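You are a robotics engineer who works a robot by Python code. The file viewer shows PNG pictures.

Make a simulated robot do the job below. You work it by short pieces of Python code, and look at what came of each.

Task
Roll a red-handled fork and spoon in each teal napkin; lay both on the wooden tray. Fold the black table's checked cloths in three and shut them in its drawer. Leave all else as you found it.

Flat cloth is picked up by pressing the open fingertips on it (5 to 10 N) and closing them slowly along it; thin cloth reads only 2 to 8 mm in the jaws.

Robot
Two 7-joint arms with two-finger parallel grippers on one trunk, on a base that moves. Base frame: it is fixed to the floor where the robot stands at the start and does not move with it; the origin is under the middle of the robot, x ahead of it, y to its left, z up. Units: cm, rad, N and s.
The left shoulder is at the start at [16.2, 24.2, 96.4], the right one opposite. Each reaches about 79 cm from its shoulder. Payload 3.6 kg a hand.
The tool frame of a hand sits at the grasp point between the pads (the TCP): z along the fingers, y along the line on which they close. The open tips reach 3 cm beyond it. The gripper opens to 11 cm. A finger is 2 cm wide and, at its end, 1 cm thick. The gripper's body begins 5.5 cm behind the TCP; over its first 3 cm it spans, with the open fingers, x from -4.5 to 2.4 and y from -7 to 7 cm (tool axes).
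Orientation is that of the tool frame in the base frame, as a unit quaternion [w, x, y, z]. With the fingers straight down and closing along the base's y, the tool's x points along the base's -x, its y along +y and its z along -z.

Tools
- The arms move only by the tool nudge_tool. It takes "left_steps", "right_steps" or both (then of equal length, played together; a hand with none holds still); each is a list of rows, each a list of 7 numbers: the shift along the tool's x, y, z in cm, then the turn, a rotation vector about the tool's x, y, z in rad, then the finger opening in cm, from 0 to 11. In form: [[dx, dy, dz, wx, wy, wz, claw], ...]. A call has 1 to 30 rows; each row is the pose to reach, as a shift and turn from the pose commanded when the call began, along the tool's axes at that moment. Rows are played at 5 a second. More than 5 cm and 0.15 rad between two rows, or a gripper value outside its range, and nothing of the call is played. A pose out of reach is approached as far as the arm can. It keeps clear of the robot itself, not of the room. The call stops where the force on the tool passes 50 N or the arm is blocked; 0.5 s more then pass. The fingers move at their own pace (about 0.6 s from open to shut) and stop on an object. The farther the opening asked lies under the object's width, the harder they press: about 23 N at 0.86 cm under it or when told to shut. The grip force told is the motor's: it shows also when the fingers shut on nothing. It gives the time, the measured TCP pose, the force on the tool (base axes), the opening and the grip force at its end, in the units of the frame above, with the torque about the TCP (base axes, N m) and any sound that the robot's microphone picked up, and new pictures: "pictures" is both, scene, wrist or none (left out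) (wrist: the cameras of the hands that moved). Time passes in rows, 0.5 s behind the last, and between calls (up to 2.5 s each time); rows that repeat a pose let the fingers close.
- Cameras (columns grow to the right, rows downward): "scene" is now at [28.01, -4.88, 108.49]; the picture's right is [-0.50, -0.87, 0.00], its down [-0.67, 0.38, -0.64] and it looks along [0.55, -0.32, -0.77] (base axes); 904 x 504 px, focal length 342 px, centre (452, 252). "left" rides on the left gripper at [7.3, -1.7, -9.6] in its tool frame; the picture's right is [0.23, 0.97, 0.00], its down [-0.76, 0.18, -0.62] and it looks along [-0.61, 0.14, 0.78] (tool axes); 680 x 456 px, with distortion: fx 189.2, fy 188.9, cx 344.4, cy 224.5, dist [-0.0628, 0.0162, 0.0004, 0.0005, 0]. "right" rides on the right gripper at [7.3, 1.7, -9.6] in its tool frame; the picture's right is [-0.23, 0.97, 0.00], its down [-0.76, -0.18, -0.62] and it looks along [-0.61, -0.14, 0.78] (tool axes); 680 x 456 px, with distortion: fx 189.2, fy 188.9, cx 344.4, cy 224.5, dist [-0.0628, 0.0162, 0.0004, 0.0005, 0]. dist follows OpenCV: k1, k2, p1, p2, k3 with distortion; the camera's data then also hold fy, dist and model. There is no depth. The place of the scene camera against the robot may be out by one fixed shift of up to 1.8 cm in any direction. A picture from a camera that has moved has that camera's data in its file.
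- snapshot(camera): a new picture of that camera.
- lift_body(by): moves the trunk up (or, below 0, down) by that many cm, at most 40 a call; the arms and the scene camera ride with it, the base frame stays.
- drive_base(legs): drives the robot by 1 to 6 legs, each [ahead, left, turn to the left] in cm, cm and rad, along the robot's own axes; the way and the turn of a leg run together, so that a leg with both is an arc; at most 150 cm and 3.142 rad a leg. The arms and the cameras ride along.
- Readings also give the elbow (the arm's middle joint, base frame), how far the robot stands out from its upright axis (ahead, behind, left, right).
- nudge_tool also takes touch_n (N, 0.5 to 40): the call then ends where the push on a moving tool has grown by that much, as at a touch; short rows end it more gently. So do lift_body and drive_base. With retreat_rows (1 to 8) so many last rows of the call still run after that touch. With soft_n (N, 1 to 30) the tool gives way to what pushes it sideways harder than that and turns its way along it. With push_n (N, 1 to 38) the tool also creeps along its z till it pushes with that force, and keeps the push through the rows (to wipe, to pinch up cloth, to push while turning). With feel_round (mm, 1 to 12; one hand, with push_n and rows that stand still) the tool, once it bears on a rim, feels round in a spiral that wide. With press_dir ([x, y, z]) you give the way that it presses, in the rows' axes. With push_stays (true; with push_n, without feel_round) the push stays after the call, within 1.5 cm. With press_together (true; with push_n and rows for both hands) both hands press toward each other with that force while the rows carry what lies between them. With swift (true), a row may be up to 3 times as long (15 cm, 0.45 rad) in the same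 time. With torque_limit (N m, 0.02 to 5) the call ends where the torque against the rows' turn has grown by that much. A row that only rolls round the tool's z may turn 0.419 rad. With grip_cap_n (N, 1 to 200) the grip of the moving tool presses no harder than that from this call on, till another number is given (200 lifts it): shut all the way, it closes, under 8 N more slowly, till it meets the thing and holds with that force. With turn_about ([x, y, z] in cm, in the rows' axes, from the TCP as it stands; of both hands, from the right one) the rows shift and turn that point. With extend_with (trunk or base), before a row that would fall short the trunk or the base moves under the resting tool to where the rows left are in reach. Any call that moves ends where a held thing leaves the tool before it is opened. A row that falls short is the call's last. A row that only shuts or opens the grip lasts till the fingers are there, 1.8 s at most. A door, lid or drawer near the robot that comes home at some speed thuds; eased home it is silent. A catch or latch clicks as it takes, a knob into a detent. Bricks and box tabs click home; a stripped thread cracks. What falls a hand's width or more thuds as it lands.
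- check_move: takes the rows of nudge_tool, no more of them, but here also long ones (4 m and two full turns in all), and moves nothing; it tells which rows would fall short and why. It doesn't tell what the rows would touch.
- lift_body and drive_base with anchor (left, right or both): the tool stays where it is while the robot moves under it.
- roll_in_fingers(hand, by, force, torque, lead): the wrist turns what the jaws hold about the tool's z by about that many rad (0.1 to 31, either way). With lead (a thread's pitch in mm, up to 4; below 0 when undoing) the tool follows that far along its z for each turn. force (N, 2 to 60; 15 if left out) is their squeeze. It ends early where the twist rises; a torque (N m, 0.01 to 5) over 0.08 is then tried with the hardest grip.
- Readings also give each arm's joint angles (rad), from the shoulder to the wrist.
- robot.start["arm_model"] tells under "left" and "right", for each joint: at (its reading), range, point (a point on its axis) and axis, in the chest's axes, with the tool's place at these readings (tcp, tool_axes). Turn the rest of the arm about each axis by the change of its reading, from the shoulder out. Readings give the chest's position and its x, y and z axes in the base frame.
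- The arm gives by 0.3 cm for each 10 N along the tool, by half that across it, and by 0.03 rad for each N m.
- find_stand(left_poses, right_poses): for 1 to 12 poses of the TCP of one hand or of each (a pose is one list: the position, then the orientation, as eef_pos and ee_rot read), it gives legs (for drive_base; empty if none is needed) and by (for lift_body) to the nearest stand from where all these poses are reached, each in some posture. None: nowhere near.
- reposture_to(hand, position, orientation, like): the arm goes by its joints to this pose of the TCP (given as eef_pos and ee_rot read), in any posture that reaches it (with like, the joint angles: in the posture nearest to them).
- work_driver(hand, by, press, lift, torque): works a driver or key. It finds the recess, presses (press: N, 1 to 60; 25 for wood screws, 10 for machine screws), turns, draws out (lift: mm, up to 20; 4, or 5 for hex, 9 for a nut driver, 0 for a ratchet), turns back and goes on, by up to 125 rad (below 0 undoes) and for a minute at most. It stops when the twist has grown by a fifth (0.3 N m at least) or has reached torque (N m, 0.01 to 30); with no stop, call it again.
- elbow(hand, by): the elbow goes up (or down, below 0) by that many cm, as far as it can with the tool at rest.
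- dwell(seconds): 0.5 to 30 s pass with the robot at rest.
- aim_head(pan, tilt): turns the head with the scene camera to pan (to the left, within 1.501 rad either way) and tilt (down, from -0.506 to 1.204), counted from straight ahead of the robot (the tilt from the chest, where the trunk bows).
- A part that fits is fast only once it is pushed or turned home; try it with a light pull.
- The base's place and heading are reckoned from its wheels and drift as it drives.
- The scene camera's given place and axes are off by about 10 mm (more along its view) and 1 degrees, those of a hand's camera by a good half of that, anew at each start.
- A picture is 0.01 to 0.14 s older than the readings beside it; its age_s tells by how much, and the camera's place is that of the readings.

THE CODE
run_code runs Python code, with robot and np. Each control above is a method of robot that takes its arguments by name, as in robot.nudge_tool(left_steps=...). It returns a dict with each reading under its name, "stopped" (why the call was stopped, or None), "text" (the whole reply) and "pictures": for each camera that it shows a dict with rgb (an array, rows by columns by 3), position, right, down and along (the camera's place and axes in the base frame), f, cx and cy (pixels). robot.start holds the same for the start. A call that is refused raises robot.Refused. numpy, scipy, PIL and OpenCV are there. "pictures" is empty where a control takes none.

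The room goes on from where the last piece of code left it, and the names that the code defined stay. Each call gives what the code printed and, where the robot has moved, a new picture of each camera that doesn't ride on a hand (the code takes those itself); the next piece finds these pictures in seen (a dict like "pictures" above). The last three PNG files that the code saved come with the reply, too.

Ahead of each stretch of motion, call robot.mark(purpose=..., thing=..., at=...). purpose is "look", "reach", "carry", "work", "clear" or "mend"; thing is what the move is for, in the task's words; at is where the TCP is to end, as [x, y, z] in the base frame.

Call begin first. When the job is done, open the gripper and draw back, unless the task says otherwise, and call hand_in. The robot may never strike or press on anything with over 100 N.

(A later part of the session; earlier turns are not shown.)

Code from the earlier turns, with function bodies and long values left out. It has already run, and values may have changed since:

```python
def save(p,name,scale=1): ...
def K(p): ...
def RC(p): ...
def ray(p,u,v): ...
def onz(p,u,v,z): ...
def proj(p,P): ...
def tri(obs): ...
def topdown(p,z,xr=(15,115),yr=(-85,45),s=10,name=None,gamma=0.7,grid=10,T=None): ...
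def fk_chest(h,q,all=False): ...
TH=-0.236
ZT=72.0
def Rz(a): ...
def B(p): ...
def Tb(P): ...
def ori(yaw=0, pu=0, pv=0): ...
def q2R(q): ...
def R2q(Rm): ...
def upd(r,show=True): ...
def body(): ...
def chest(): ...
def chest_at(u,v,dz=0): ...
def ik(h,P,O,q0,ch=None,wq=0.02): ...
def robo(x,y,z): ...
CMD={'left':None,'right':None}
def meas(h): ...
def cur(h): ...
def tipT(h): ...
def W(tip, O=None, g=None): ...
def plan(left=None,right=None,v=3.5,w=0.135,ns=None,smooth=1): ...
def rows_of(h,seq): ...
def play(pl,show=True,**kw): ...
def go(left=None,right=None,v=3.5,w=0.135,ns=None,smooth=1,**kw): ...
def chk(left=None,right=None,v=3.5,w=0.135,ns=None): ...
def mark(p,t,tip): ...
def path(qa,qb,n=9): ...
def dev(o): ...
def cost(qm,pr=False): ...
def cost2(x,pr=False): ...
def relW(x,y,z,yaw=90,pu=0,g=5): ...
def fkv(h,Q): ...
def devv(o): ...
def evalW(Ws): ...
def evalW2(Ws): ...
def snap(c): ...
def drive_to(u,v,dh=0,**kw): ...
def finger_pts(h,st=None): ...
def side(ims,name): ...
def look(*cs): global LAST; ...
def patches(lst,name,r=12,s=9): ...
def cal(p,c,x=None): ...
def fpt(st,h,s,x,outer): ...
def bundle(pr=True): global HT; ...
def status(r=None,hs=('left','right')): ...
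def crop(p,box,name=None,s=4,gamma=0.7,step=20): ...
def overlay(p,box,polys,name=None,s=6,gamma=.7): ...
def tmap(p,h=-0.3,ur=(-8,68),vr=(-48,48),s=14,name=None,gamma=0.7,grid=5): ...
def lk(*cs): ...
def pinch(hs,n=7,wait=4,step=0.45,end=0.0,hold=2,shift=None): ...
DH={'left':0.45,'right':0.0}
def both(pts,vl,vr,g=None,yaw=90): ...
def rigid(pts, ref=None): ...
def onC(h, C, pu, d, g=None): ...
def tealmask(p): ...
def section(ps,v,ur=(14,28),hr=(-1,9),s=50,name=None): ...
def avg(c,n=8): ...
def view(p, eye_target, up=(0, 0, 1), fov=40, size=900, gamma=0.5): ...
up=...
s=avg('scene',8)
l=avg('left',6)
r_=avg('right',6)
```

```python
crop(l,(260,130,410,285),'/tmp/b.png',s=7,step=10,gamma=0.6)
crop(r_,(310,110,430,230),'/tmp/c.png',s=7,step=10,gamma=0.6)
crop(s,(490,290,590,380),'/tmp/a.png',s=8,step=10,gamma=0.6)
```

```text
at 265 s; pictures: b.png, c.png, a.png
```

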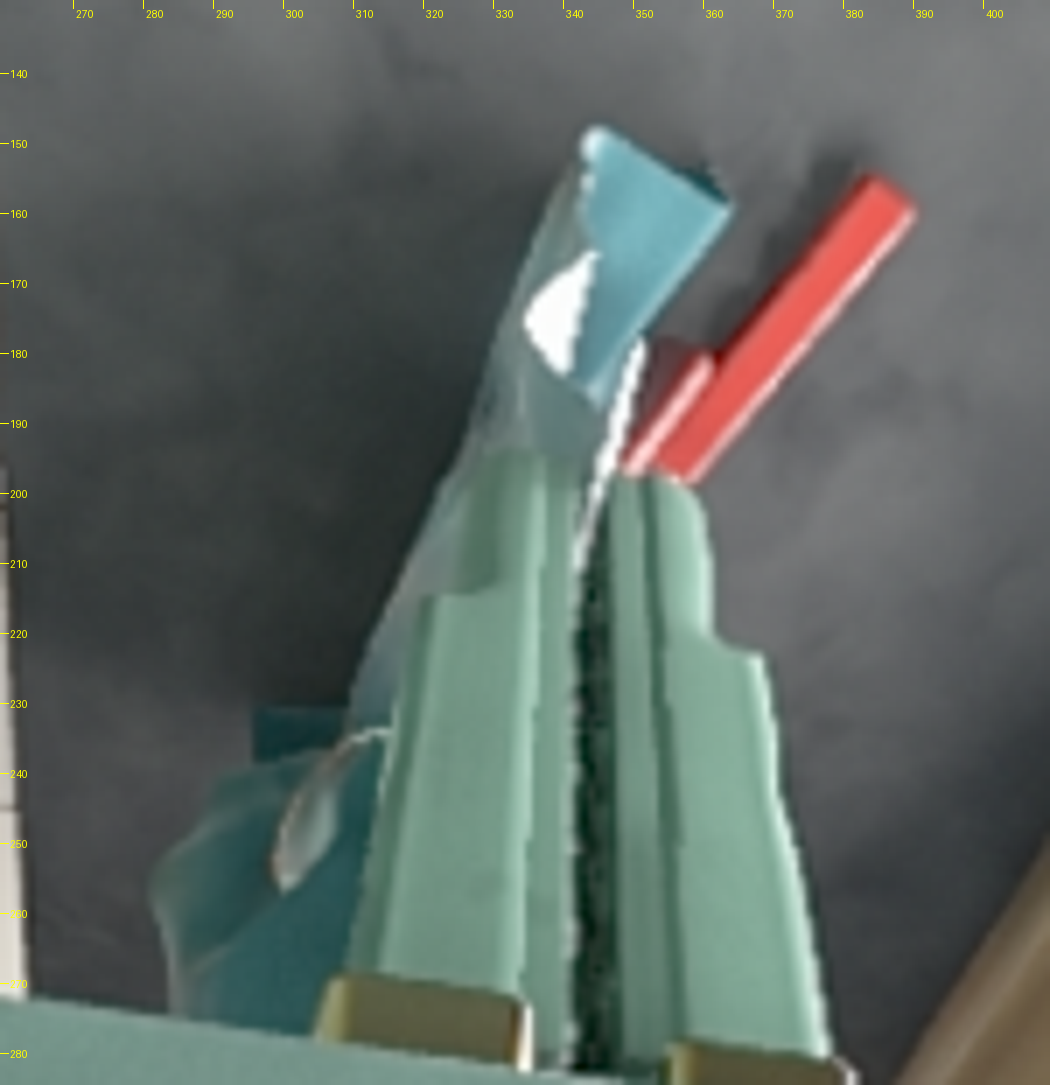

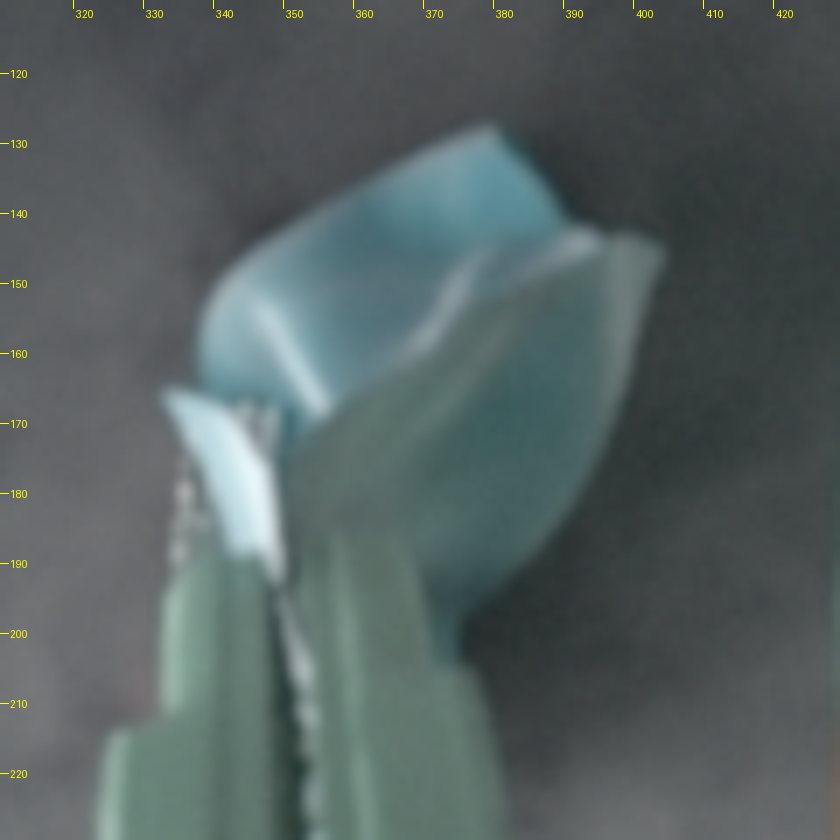

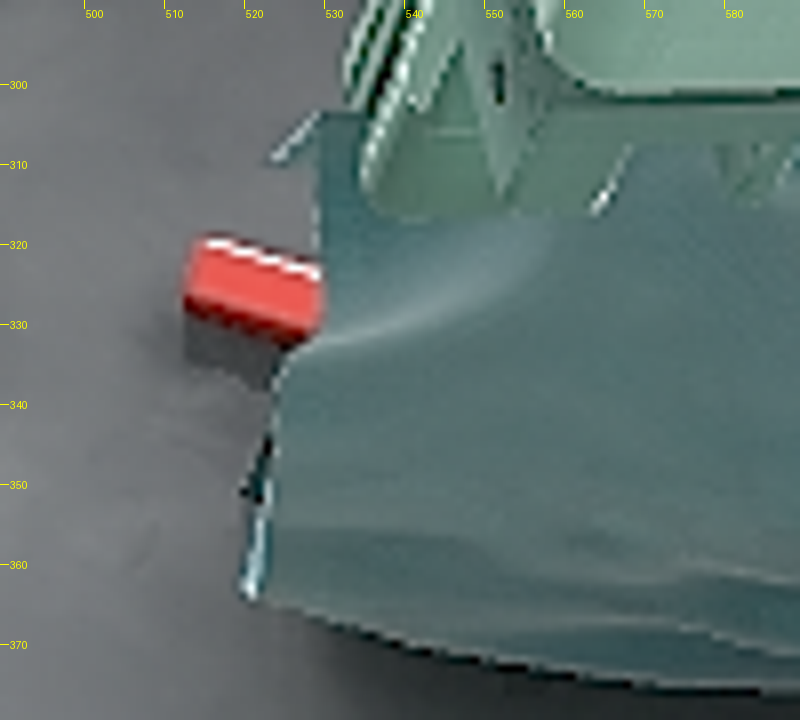

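```python
def T2(obs):
    X,e=tri(obs); return Tb(X).round(1),e
print('bowl tip',T2([(s,676,368),(l,301,256)]))
print('bowl base',T2([(s,635,362),(l,314,234)]))
print('handle1 end',T2([(s,514,323),(l,386,157)]))
print('handle2 end h=.7',Tb(onz(l,358,179,ZT+0.7)))
print('handle1 mid h=.7',Tb(onz(l,354,197,ZT+0.7)))
print('left low corner',T2([(s,520,364),(l,345,148)]))
print('right low corner',T2([(s,671,411),(l,296,231)]))
print('tines',Tb(onz(r_,345,167,ZT+1)),Tb(onz(r_,335,185,ZT+1)))
print('right cloth',Tb(onz(r_,380,128,ZT)),Tb(onz(r_,339,158,ZT)))
print(Tb(l['position']),Tb(r_['position']),Tb(s['position']))
```

```text
bowl tip (array([ 10. , -12.4,   9.7]), [0.07, 0.07])
bowl base (array([11.5, -8.9,  7.6]), [0.11, 0.11])
handle1 end (array([21. ,  4.4, -0.1]), [0.03, 0.03])
handle2 end h=.7 [17.3  -0.23  0.7 ]
handle1 mid h=.7 [17.58 -3.93  0.7 ]
left low corner (array([13.7,  4.6,  1.3]), [0.03, 0.03])
right low corner (array([  7.5, -15.9,  -0.3]), [0.05, 0.05])
tines [ 14.61 -11.58   1.  ] [17.12 -8.7   1.  ]
right cloth [  7.98 -16.13   0.  ] [ 15.32 -12.97   0.  ]
[11.35 13.08 31.99] [ 12.09 -23.94  31.72] [-4.15 14.75 50.95]
at 265 s; pictures: none, as the robot has not moved
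```

```python
mark('mend','teal napkin (lift it off the fork and spoon)',(15,9,26))
go(left=[W((15,9,26))],right=[W((15,-13,26))],v=1.0)
s=avg('scene',4);l=avg('left',3);r_=avg('right',3)
side([crop(s,(450,230,780,470),s=3),],'/tmp/a.png')
side([crop(l,(240,110,430,290),s=3.5),crop(r_,(270,100,460,280),s=3.5)],'/tmp/b.png')
```

```text
t 266.8 stopped: None
  l tip [15.08  8.84 25.71] z [-0.  0. -1.] x [-0.01  1.    0.  ] F [0.39 0.09 0.  ] w 0.2 gf 22.8 elb [16. 37. 40.] q [ 1.8 -0.  -1.3  1.7  2.5 -2.4  1. ]
  r tip [ 15.11 -13.09  25.69] z [-0.  0. -1.] x [-0.01 -1.   -0.  ] F [ 0.44  0.31 -0.1 ] w 0.2 gf 22.9 elb [ -0. -36.  38.] q [ 1.6  1.1 -1.1  2.2  2.6 -2.4  0.4]
at 267 s; pictures: scene, a.png, b.png
```

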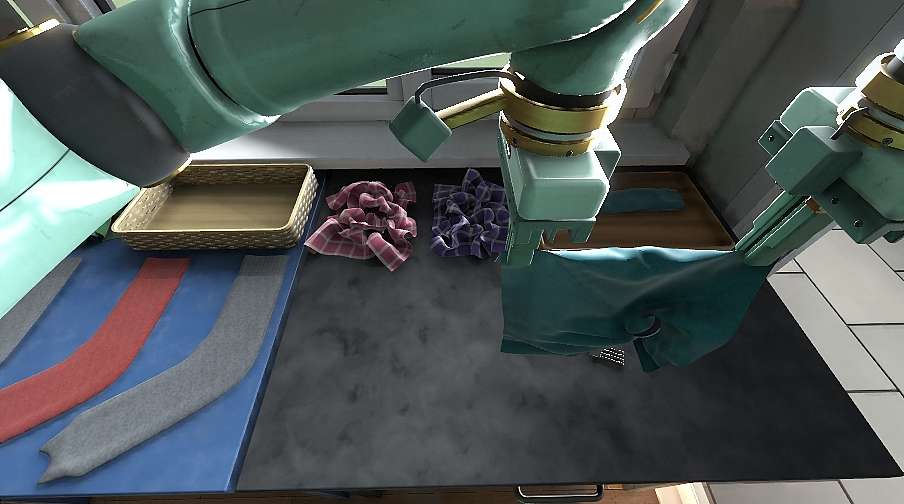

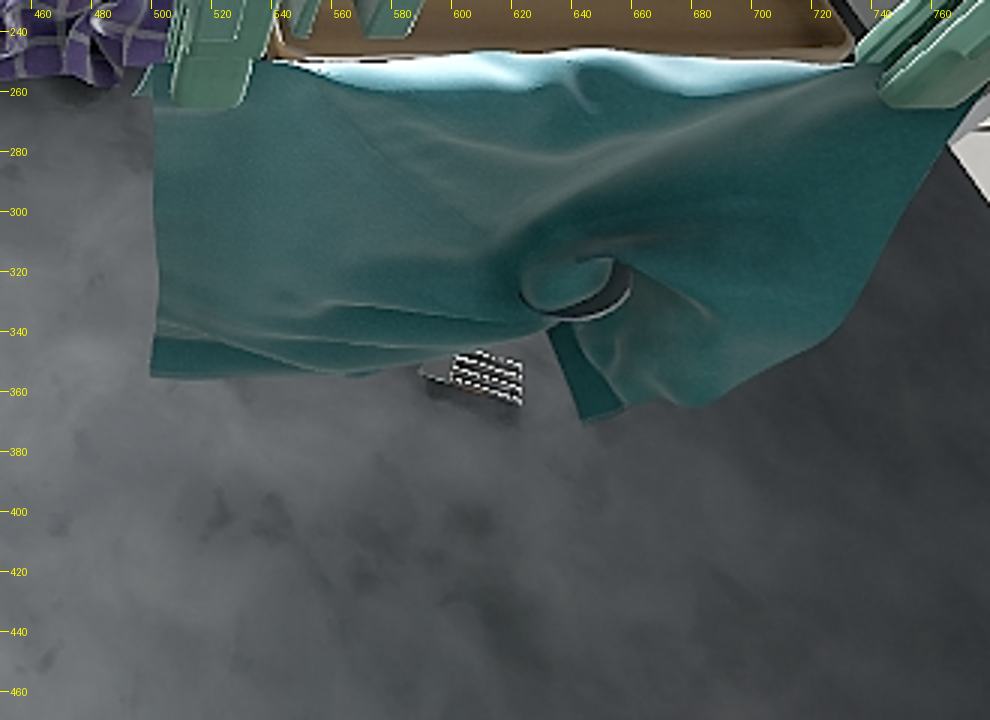

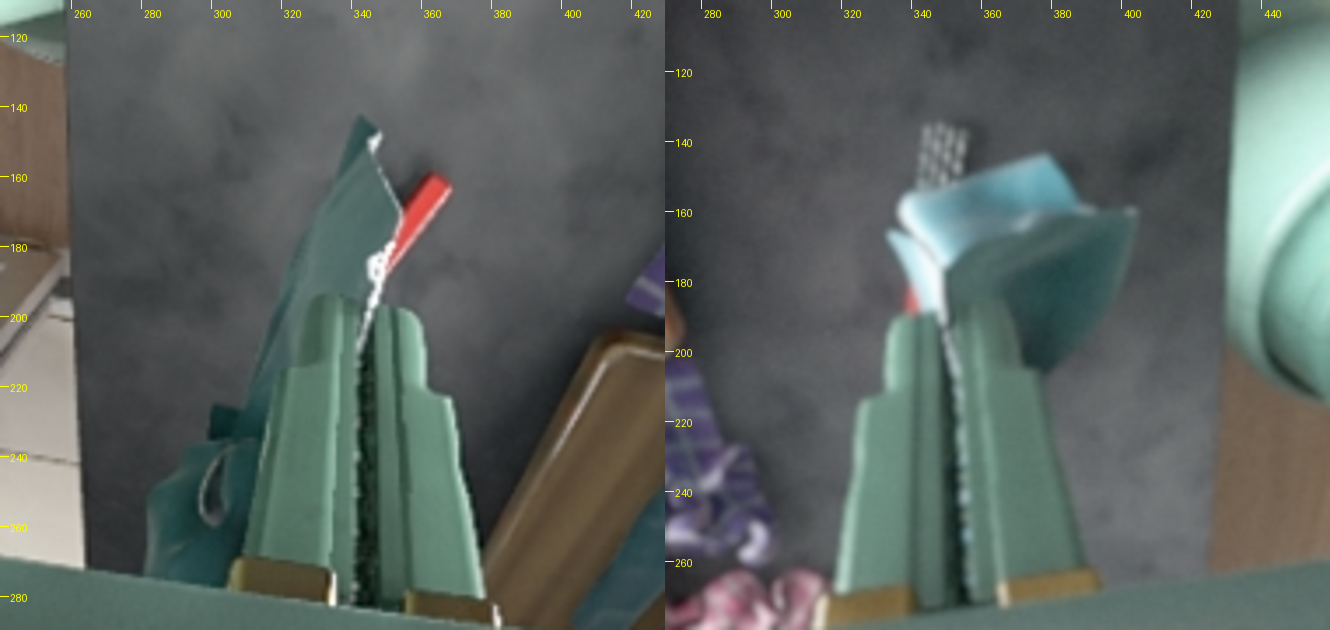

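```python
print('bowl tip',T2([(s,655,316),(l,301,259)]))
print('left low corner',T2([(s,499,355),(l,343,143)]))
print('right low corner',T2([(s,643,370),(l,300,226)]))
print('fork tines',T2([(s,623,358),(r_,349,136)]), Tb(onz(l,366,161,ZT+0.7)))
print(DH)
def two(pts,vl,vr): return both(pts,vl,vr)
Lw=[W((19,15,29.5),ori(-90,10)),W((27,28.5,29),ori(-90,20)),W((27.5,28.5,25),ori(-90,20)),W((23,28.5,18),ori(-90,20)),W((15,28.5,9),ori(-90,25)),W((7.5,28.5,2.6),ori(-90,35))]
Rw=[W((19,-7,29.5),ori(90,10)),W((27,6.5,29),ori(90,20)),W((27.5,6.5,25),ori(90,20)),W((23,6.5,18),ori(90,20)),W((15,6.5,9),ori(90,25)),W((7.5,6.5,2.2),ori(90,35))]
chk(Lw,Rw)
```

```text
bowl tip (array([12.3, -6.6, 18.5]), [0.21, 0.21])
left low corner (array([15.7,  7.2, -0. ]), [0.16, 0.16])
right low corner (array([10.5, -9.6,  7.3]), [0.26, 0.26])
fork tines (array([ 15. , -11.3,   0.3]), [0.14, 0.14]) [20.97  4.89  0.7 ]
{'left': 0.45, 'right': 0.0}
21 rows: left hand would fall short: row 21 (row 21: the arm would meet the robot's body; short by 2.5 cm and 0.035 rad; the last pose is in reach with the trunk moved by 5.0 cm; with extend_with the robot looks for a place from which the rows are in reach)
right hand would fall short: row 20, 21 (row 20: the arm would meet the robot's body; short by 1.9 cm and 0.035 rad; the last pose is in reach with the trunk moved by 5.0 cm; with extend_with the robot looks for a place from which the rows are in reach)
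at 268 s; pictures: scene
```

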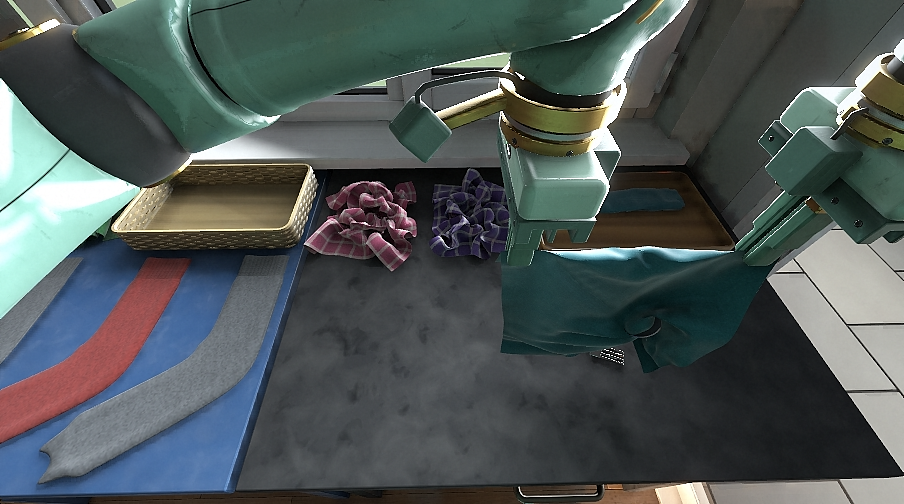

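```python
Lw=[W((19,15,29.5),ori(-90,10)),W((28,28.5,29),ori(-90,20)),W((28.5,28.5,25),ori(-90,20)),W((23,28.5,18),ori(-90,15)),W((14,28.5,9),ori(-90,10)),W((6,28.5,2.0),ori(-90,10))]
Rw=[W((19,-7,29.5),ori(90,10)),W((28,6.5,29),ori(90,20)),W((28.5,6.5,25),ori(90,20)),W((23,6.5,18),ori(90,15)),W((14,6.5,9),ori(90,10)),W((6,6.5,1.6),ori(90,10))]
chk(Lw,Rw)
```

```text
21 rows: every row is in reach
at 268 s; pictures: scene
```

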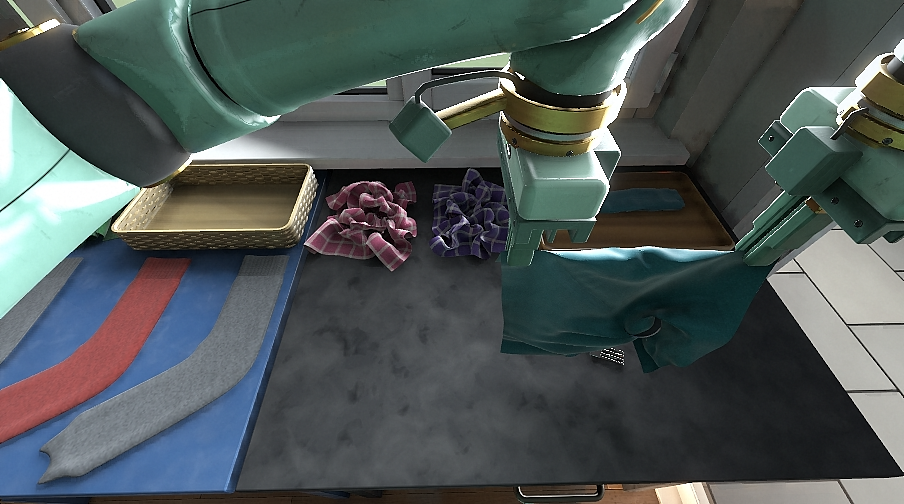

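```python
mark('mend','teal napkin (lay it flat with the spoon on top)',(6,28.5,2))
Lw=[W((15.5,10.5,28.5),ori(-90,4))]+Lw; Rw=[W((15.5,-11.5,28.5),ori(90,4))]+Rw
go(left=Lw,right=Rw,v=[1.5,2.0,2.2,1.2,2.0,2.2,2.0])
s=avg('scene',4);l=avg('left',3);r_=avg('right',3)
crop(s,(250,220,700,504),'/tmp/a.png',s=2.5)
side([crop(l,(180,60,680,400),s=1.5,step=40),crop(r_,(0,60,500,400),s=1.5,step=40)],'/tmp/b.png')
```

```text
t 275.8 stopped: None
  l tip [ 5.86 28.47  1.89] z [ 0.17  0.   -0.99] x [-0.01  1.    0.  ] F [ 0.39 -0.32  0.1 ] w 0.2 gf 22.6 elb [ 1. 57. 19.] q [ 0.8  0.7 -1.4  2.4  1.4 -2.3  0.8]
  r tip [6.03 6.54 1.42] z [ 0.17 -0.   -0.99] x [-0. -1.  0.] F [0.56 0.24 0.2 ] w 0.2 gf 23.4 elb [  4. -22.  20.] q [ 1.   0.5 -1.5  2.4  1.4 -2.2  0.9]
at 276 s; pictures: scene, a.png, b.png
```

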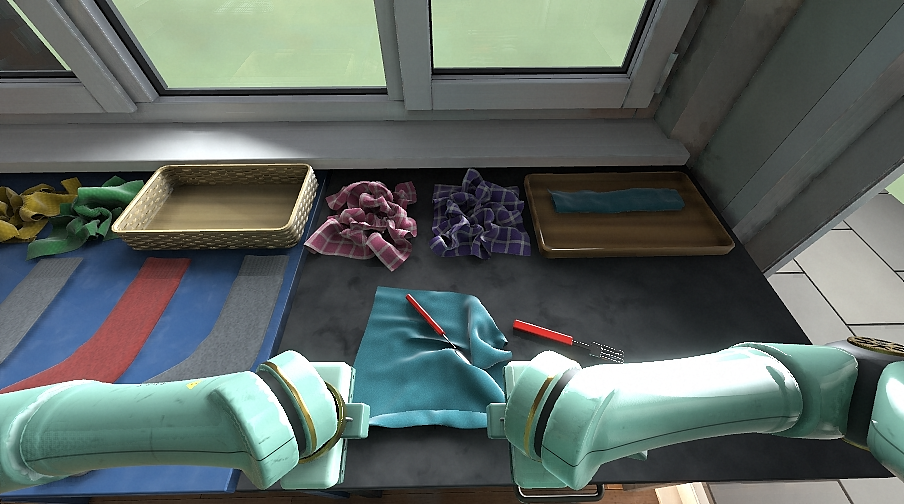

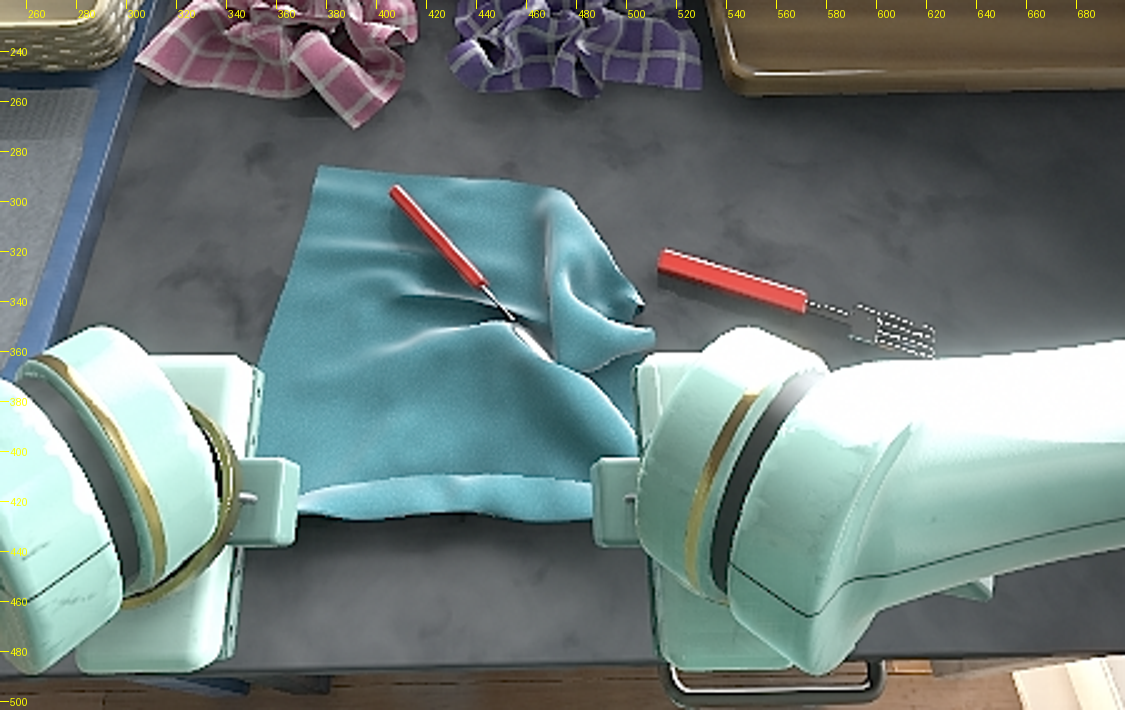

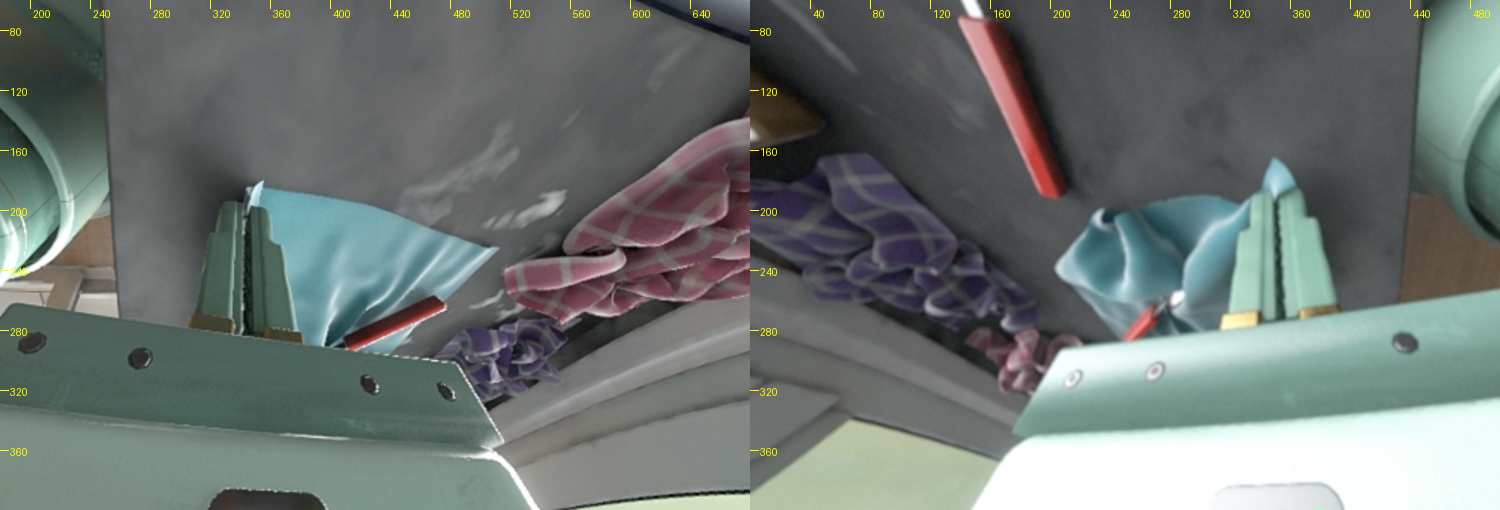

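```python
s=avg('scene',8)
tmap(s,0.5,(0,34),(-2,34),s=30,name='/tmp/a.png',grid=2)
side([crop(l,(400,240,490,300),s=7,step=10),crop(r_,(190,180,340,300),s=4,step=10)],'/tmp/b.png')
crop(s,(395,280,500,385),'/tmp/c.png',s=9,step=10)
```

```text
at 276 s; pictures: a.png, b.png, c.png
```

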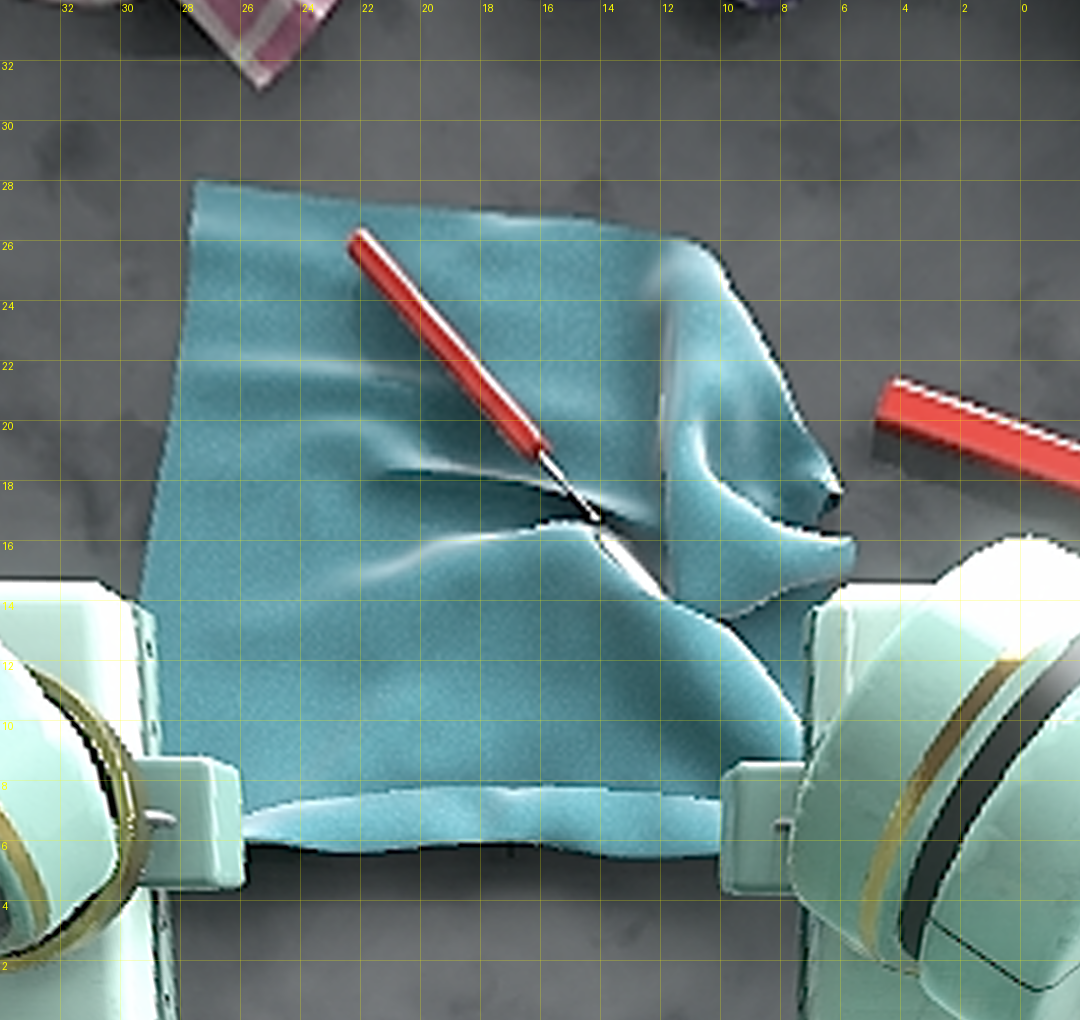

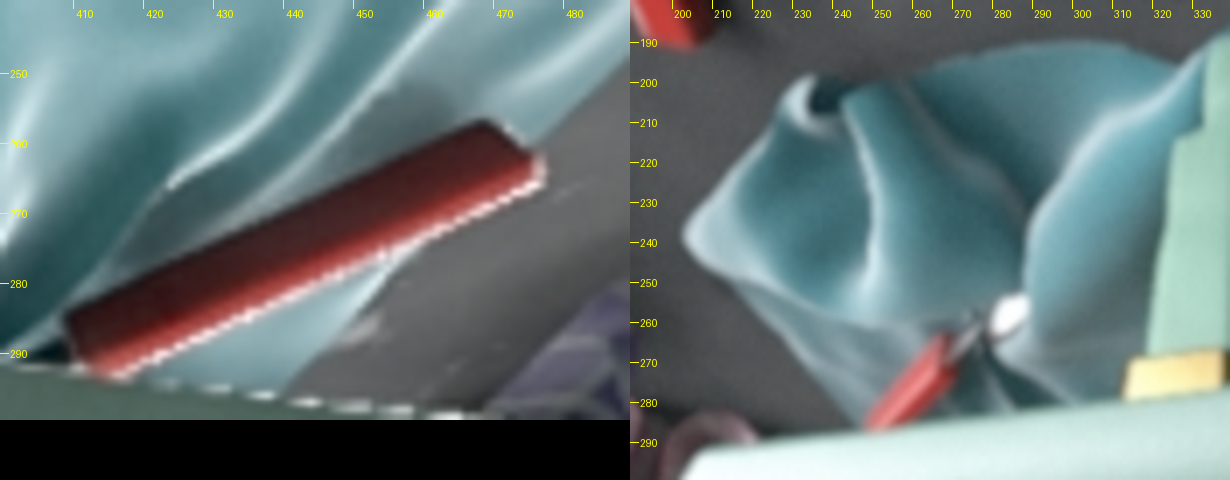

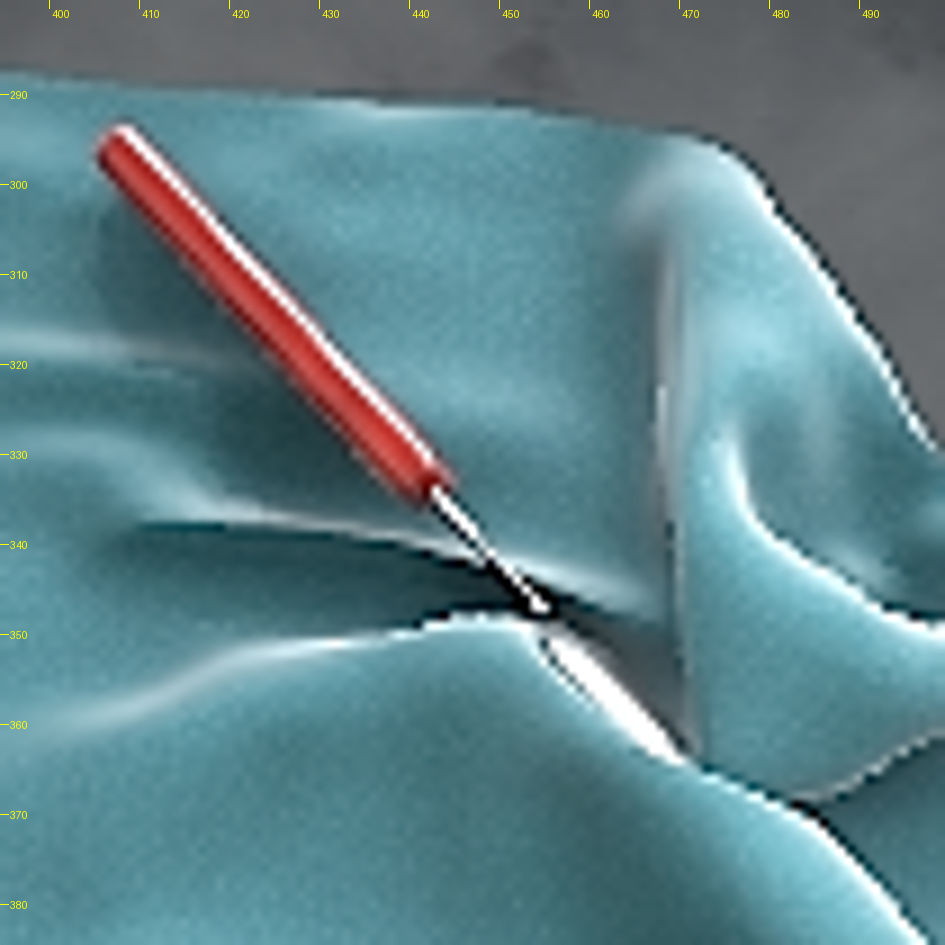

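```python
a,e1=T2([(s,407.5,295),(l,476,264)]); b,e2=T2([(s,442,333),(l,414,292),(r_,267,266)]); print(a,e1,b,e2)
print(T2([(s,470,365),(r_,288,255)]))
d=(a-b)[:2]; d/=np.linalg.norm(d); yawS=np.degrees(np.arctan2(-d[1],-d[0])); print(d,yawS)
G=b[:2]+d*3.2; print(G)
Lw=[W((5.9,28.5,1.6),None,2.2),W((6.5,28.5,5),ori(-95,8),3),W((15,23,7),ori(-120,3),3.6),W((G[0],G[1],5),ori(yawS),3.6)]
chk(Lw)
```

```text
[25.3 22.   2.1] [0.15, 0.15] [19.  15.7  1.3] [0.46, 0.75, 0.63]
(array([13.5, 11.9,  2.1]), [0.14, 0.14])
[0.71 0.71] -135.0
[21.26 17.96]
9 rows: every row is in reach
at 276 s; pictures: scene
```

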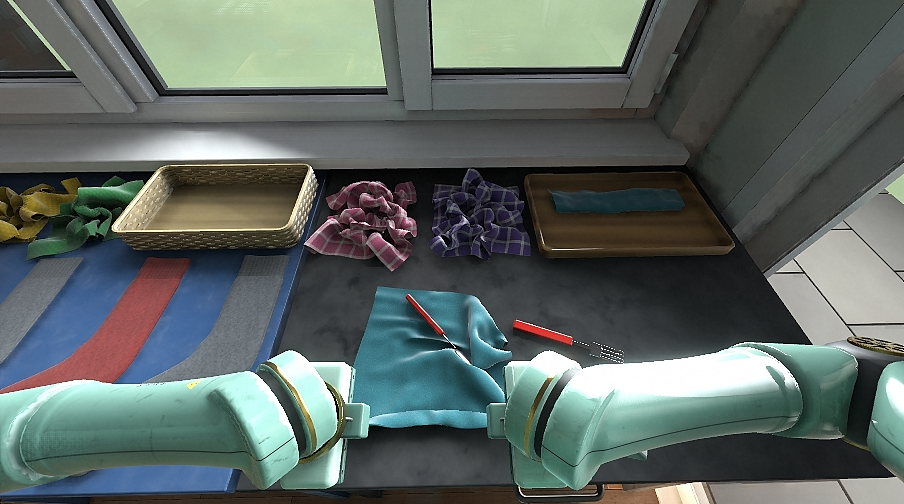

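```python
d=np.array([7,6])/9.22; yawS=np.degrees(np.arctan2(-d[1],-d[0])); G=np.array([18.3,16.0])+3.3*d
mark('mend','red-handled spoon (free it from the napkin)',(G[0],G[1],1.2))
Lw=[W((5.9,28.5,1.7),None,2.2),W((6.5,28.5,5),ori(-95,8),3),W((15,23,7),ori(-120,3),3.6),W((G[0],G[1],4.5),ori(yawS),3.6)]
go(left=Lw,ns=[2,0,0,0],v=3.0)
s=avg('scene',3);l=avg('left',4)
crop(l,(240,90,460,300),'/tmp/b.png',s=4.5,step=10)
```

```text
t 278.6 stopped: None
  l tip [20.7  18.16  4.29] z [-0.01  0.01 -1.  ] x [ 0.76  0.65 -0.  ] F [ 0.14 -0.17  0.7 ] w 3.6 gf 0.0 elb [ 9. 43. 20.] q [ 1.   0.2 -1.1  1.7  1.8 -2.4 -0.3]
  r tip [6.08 6.56 1.41] z [ 0.17 -0.   -0.99] x [-0. -1.  0.] F [ 0.73  0.38 -0.1 ] w 0.2 gf 23.0 elb [  4. -22.  20.] q [ 1.   0.5 -1.5  2.3  1.4 -2.2  0.9]
at 279 s; pictures: scene, b.png
```

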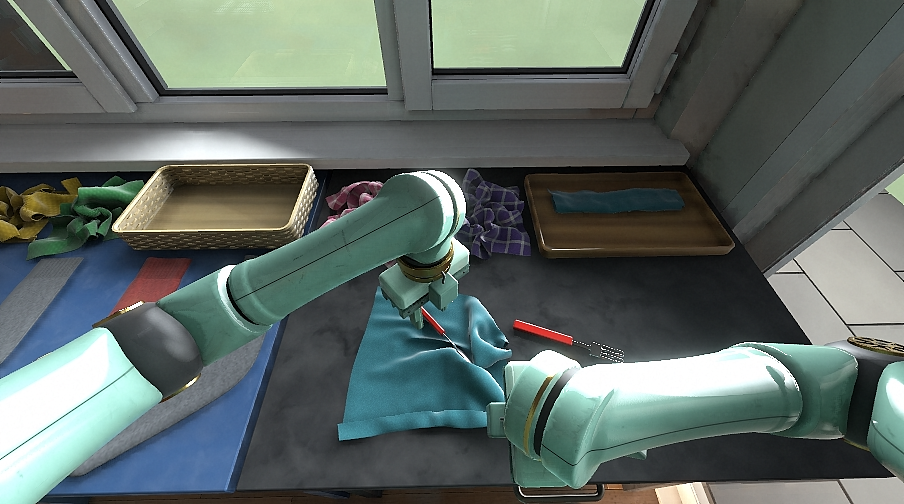

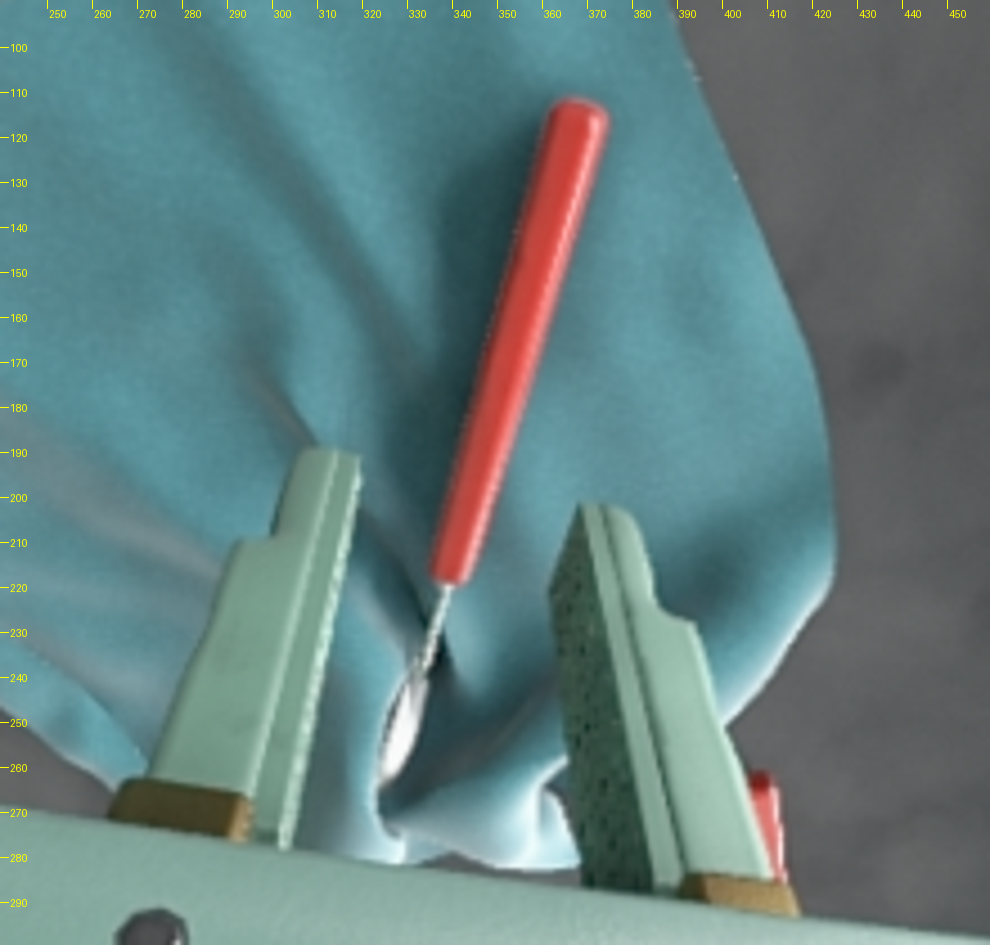

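```python
print(Tb(onz(l,367,114,ZT+2.1)),Tb(onz(l,340,216,ZT+2.2)))
go(left=[W((G[0],G[1],1.3),None,3.2),W(None,None,0)],v=1.6,ns=[0,4],smooth=0)
l=lk('left'); crop(l,(240,60,460,300),'/tmp/b.png',s=3.5,step=10)
```

```text
[25.68 22.04  2.1 ] [19.15 16.36  2.2 ]
t 281.1 stopped: None
  l tip [20.7  18.15  1.04] z [-0.01  0.01 -1.  ] x [0.76 0.65 0.  ] F [ 0.07 -0.29  0.4 ] w 0.85 gf 22.8 elb [ 7. 43. 18.] q [ 1.   0.2 -1.1  1.6  1.6 -2.3 -0.4]
  r tip [6.09 6.53 1.4 ] z [ 0.17 -0.   -0.99] x [-0. -1.  0.] F [ 0.85  0.31 -0.1 ] w 0.2 gf 23.0 elb [  4. -22.  20.] q [ 1.   0.5 -1.5  2.3  1.4 -2.2  0.9]
  extra {'left_mean force': [0.13, -0.3, 0.46], 'right_mean force': [0.75, 0.04, -0.05]}
at 281 s; pictures: scene, b.png
```

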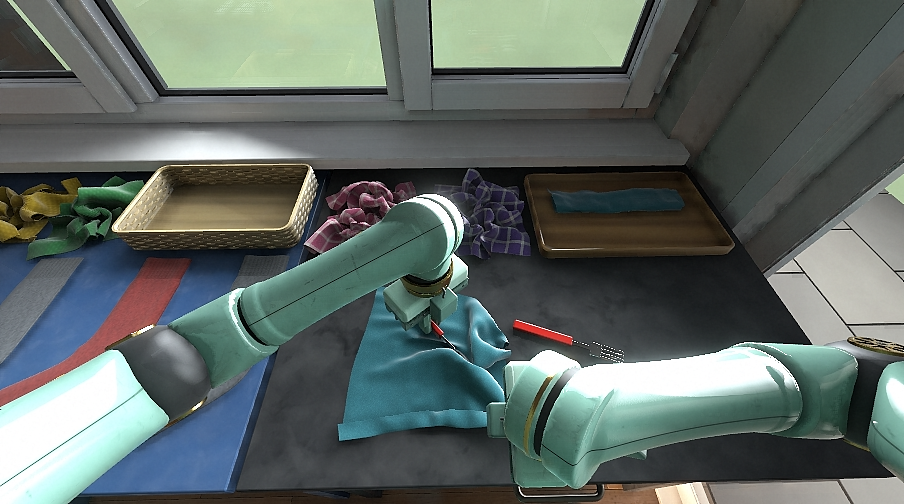

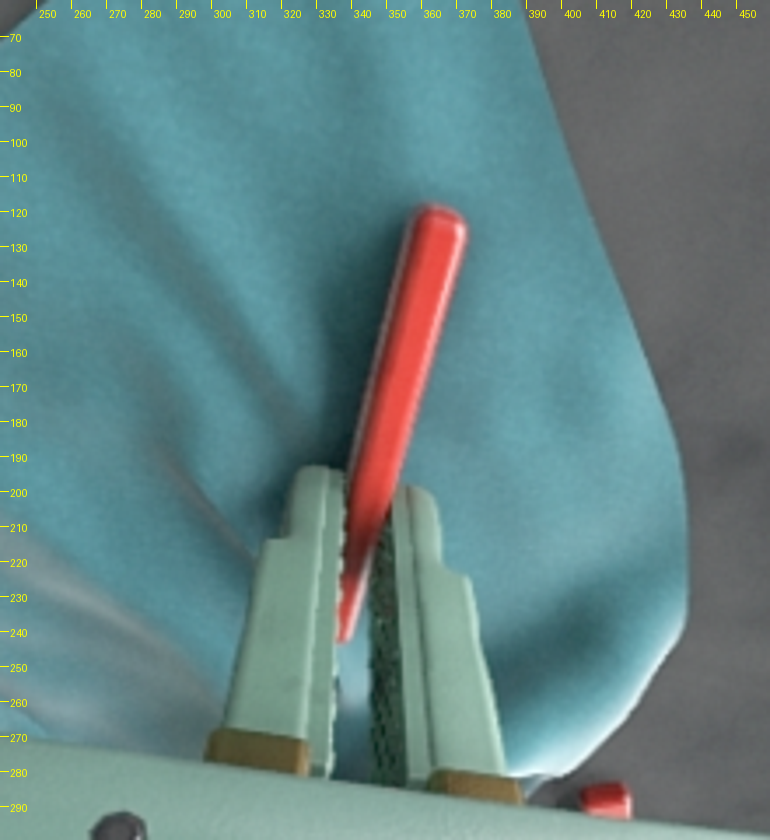

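```python
P=G+4.5*d
go(left=[W((G[0]+0.5*d[0],G[1]+0.5*d[1],2.2)),W((P[0],P[1],3.0))],v=0.5,touch_n=8)
s=avg('scene',4);r_=avg('right',4)
side([crop(s,(400,290,530,410),s=5,step=10),crop(r_,(190,170,350,300),s=4,step=10)],'/tmp/b.png')
```

```text
t 284.0 stopped: None
  l tip [24.25 21.17  2.8 ] z [-0.01  0.01 -1.  ] x [0.76 0.65 0.  ] F [ 0.29  0.07 -0.2 ] w 0.85 gf 23.0 elb [ 8. 44. 20.] q [ 1.   0.2 -1.   1.6  1.7 -2.3 -0.5]
  r tip [6.07 6.53 1.39] z [ 0.17 -0.   -0.99] x [-0. -1.  0.] F [0.61 0.04 0.  ] w 0.2 gf 22.9 elb [  4. -22.  20.] q [ 1.   0.5 -1.5  2.4  1.4 -2.2  0.9]
at 284 s; pictures: scene, b.png
```

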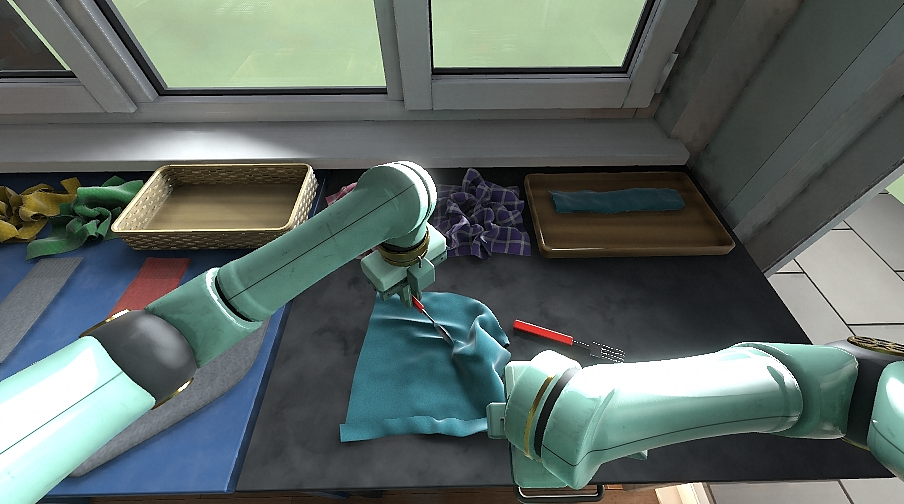

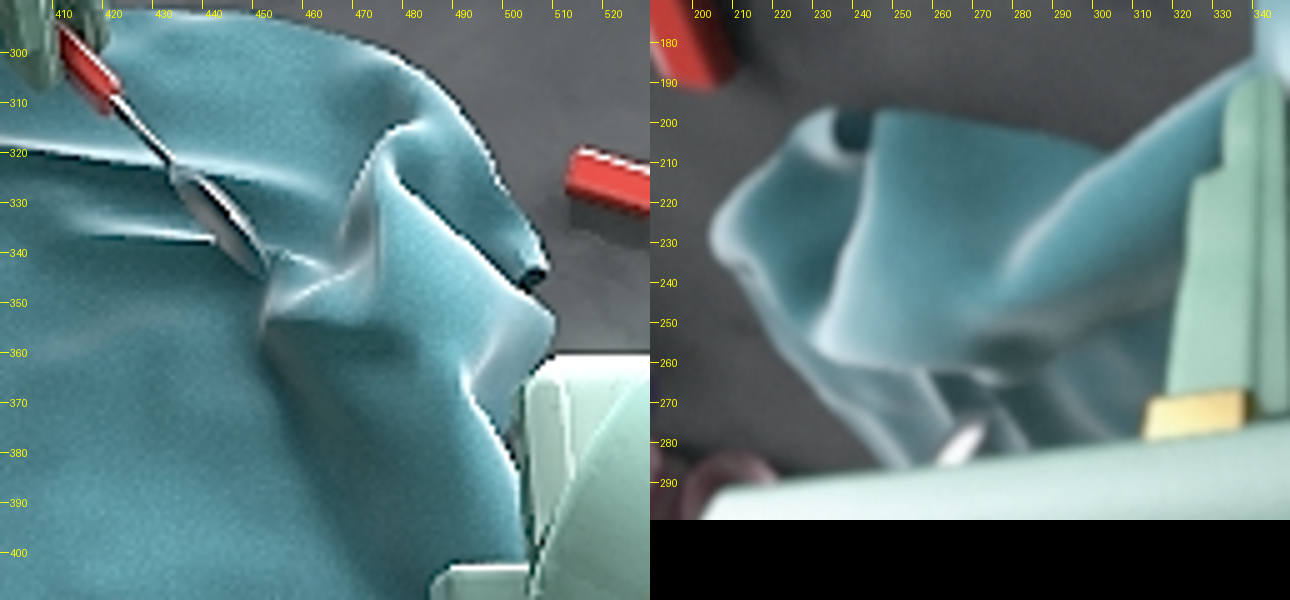

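```python
Lw=[W((24,23,6),ori(-145,0,-4)),W((22,32,6),ori(-172,0,-25)),W((21,35.5,3.5),ori(-180,0,-38)),W((21,35.5,1.95),ori(-180,0,-38))]
chk(Lw)
print(Rz(TH).T@ori(-180,0,-38))
print([ (j['range']) for j in robot.start['arm_model']['left']['joints']] if 'joints' in robot.start['arm_model']['left'] else robot.start['arm_model']['left'])
```

```text
10 rows: every row is in reach
[[ 1.    0.    0.  ]
 [ 0.   -0.79 -0.62]
 [-0.    0.62 -0.79]]
{'at': [2.49634, 0.12531, -1.53781, 2.14239, 2.56092, -1.6626, 2.47592], 'range': [[-1.15192, 2.96706], [-0.40143, 2.56563], [-2.56563, 2.56563], [0.03491, 2.51327], [-2.86234, 2.86234], [-2.86234, 2.86234], [-3.00197, 3.00197]], 'point': [[1.92, 17.39, 0.0], [1.92, 24.19, 0.0], [7.5, 25.36, 7.42], [20.66, 25.2, 25.1], [19.61, 15.63, 24.21], [14.1, -2.02, 17.78], [16.3, -1.99, 12.74]], 'axis': [[-0.0001, -1.0, 0.0002], [-0.7994, 0.0002, 0.6008], [-0.5961, -0.1251, -0.7931], [0.8014, -0.0328, -0.5972], [0.2815, 0.9017, 0.3282], [-0.6901, 0.6796, 0.2488], [-0.4013, -0.0069, 0.9159]], 'slides': [False, False, False, False, False, False, False], 'tcp': [21.72, -1.89, 0.38], 'tool_axes': [[-0.9159, 0.0037, -0.4013], [0.0006, 1.0, 0.0078], [0.4013, 0.0069, -0.9159]]}
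at 284 s; pictures: scene
```

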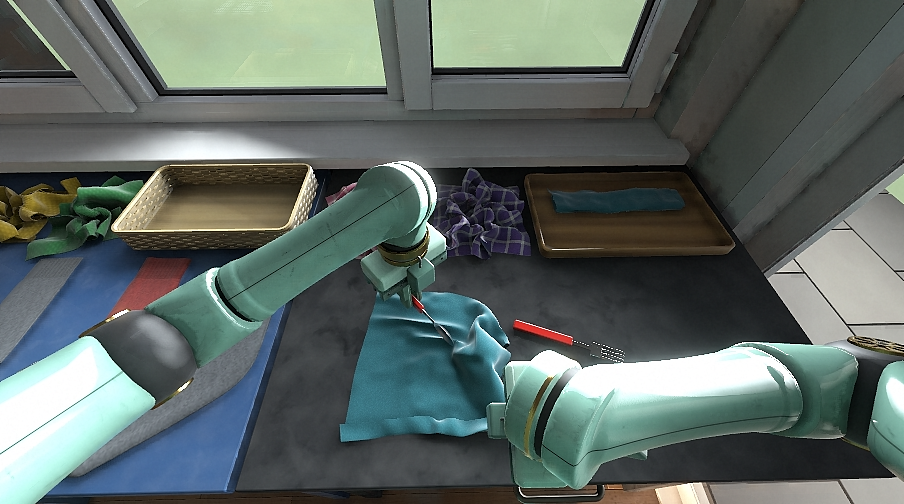

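```python
tmap(s,0.1,(0,34),(0,42),s=25,name='/tmp/a.png',grid=2)
mark('mend','red-handled spoon (set it aside on the table)',(21,35.5,2))
go(left=Lw,v=[2.5,3.5,2.5,0.8])
zz=np.array([0,-0.62,-0.79])
go(left=[W(None,None,2.4),W(np.array([21,35.5,1.95])-3.5*zz,None,2.6),W((13,33,7),ori(-135,0,-12),3.4),W((5.5,28.3,3.5),ori(-90,0),3.4)],ns=[3,2,0,0],v=3.5)
s=avg('scene',4);l=avg('left',4)
crop(l,(200,60,680,330),'/tmp/b.png',s=2.4,step=20)
```

```text
t 287.0 stopped: None
  l tip [20.77 35.56  1.81] z [ 0.01 -0.61 -0.79] x [ 1.    0.01 -0.  ] F [ 0.51 -0.39  0.3 ] w 0.85 gf 22.2 elb [-7. 56. 14.] q [ 0.4  0.6 -0.2  1.8  1.9 -1.9 -2.1]
  r tip [6.09 6.54 1.4 ] z [ 0.17 -0.   -0.99] x [-0. -1.  0.] F [ 0.73 -0.03 -0.2 ] w 0.2 gf 22.8 elb [  4. -22.  20.] q [ 1.   0.5 -1.5  2.3  1.4 -2.2  0.9]
t 291.4 stopped: None
  l tip [ 5.36 28.23  3.39] z [-0.    0.01 -1.  ] x [-0.    1.    0.01] F [ 0.22 -0.05  0.1 ] w 3.23 gf 0.1 elb [ 2. 56. 19.] q [ 0.8  0.6 -1.2  2.4  1.8 -2.4  0.9]
  r tip [6.09 6.53 1.4 ] z [ 0.17 -0.   -0.99] x [-0. -1.  0.] F [ 0.61  0.04 -0.1 ] w 0.2 gf 23.0 elb [  4. -22.  20.] q [ 1.   0.5 -1.5  2.3  1.4 -2.2  0.9]
at 291 s; pictures: scene, a.png, b.png
```

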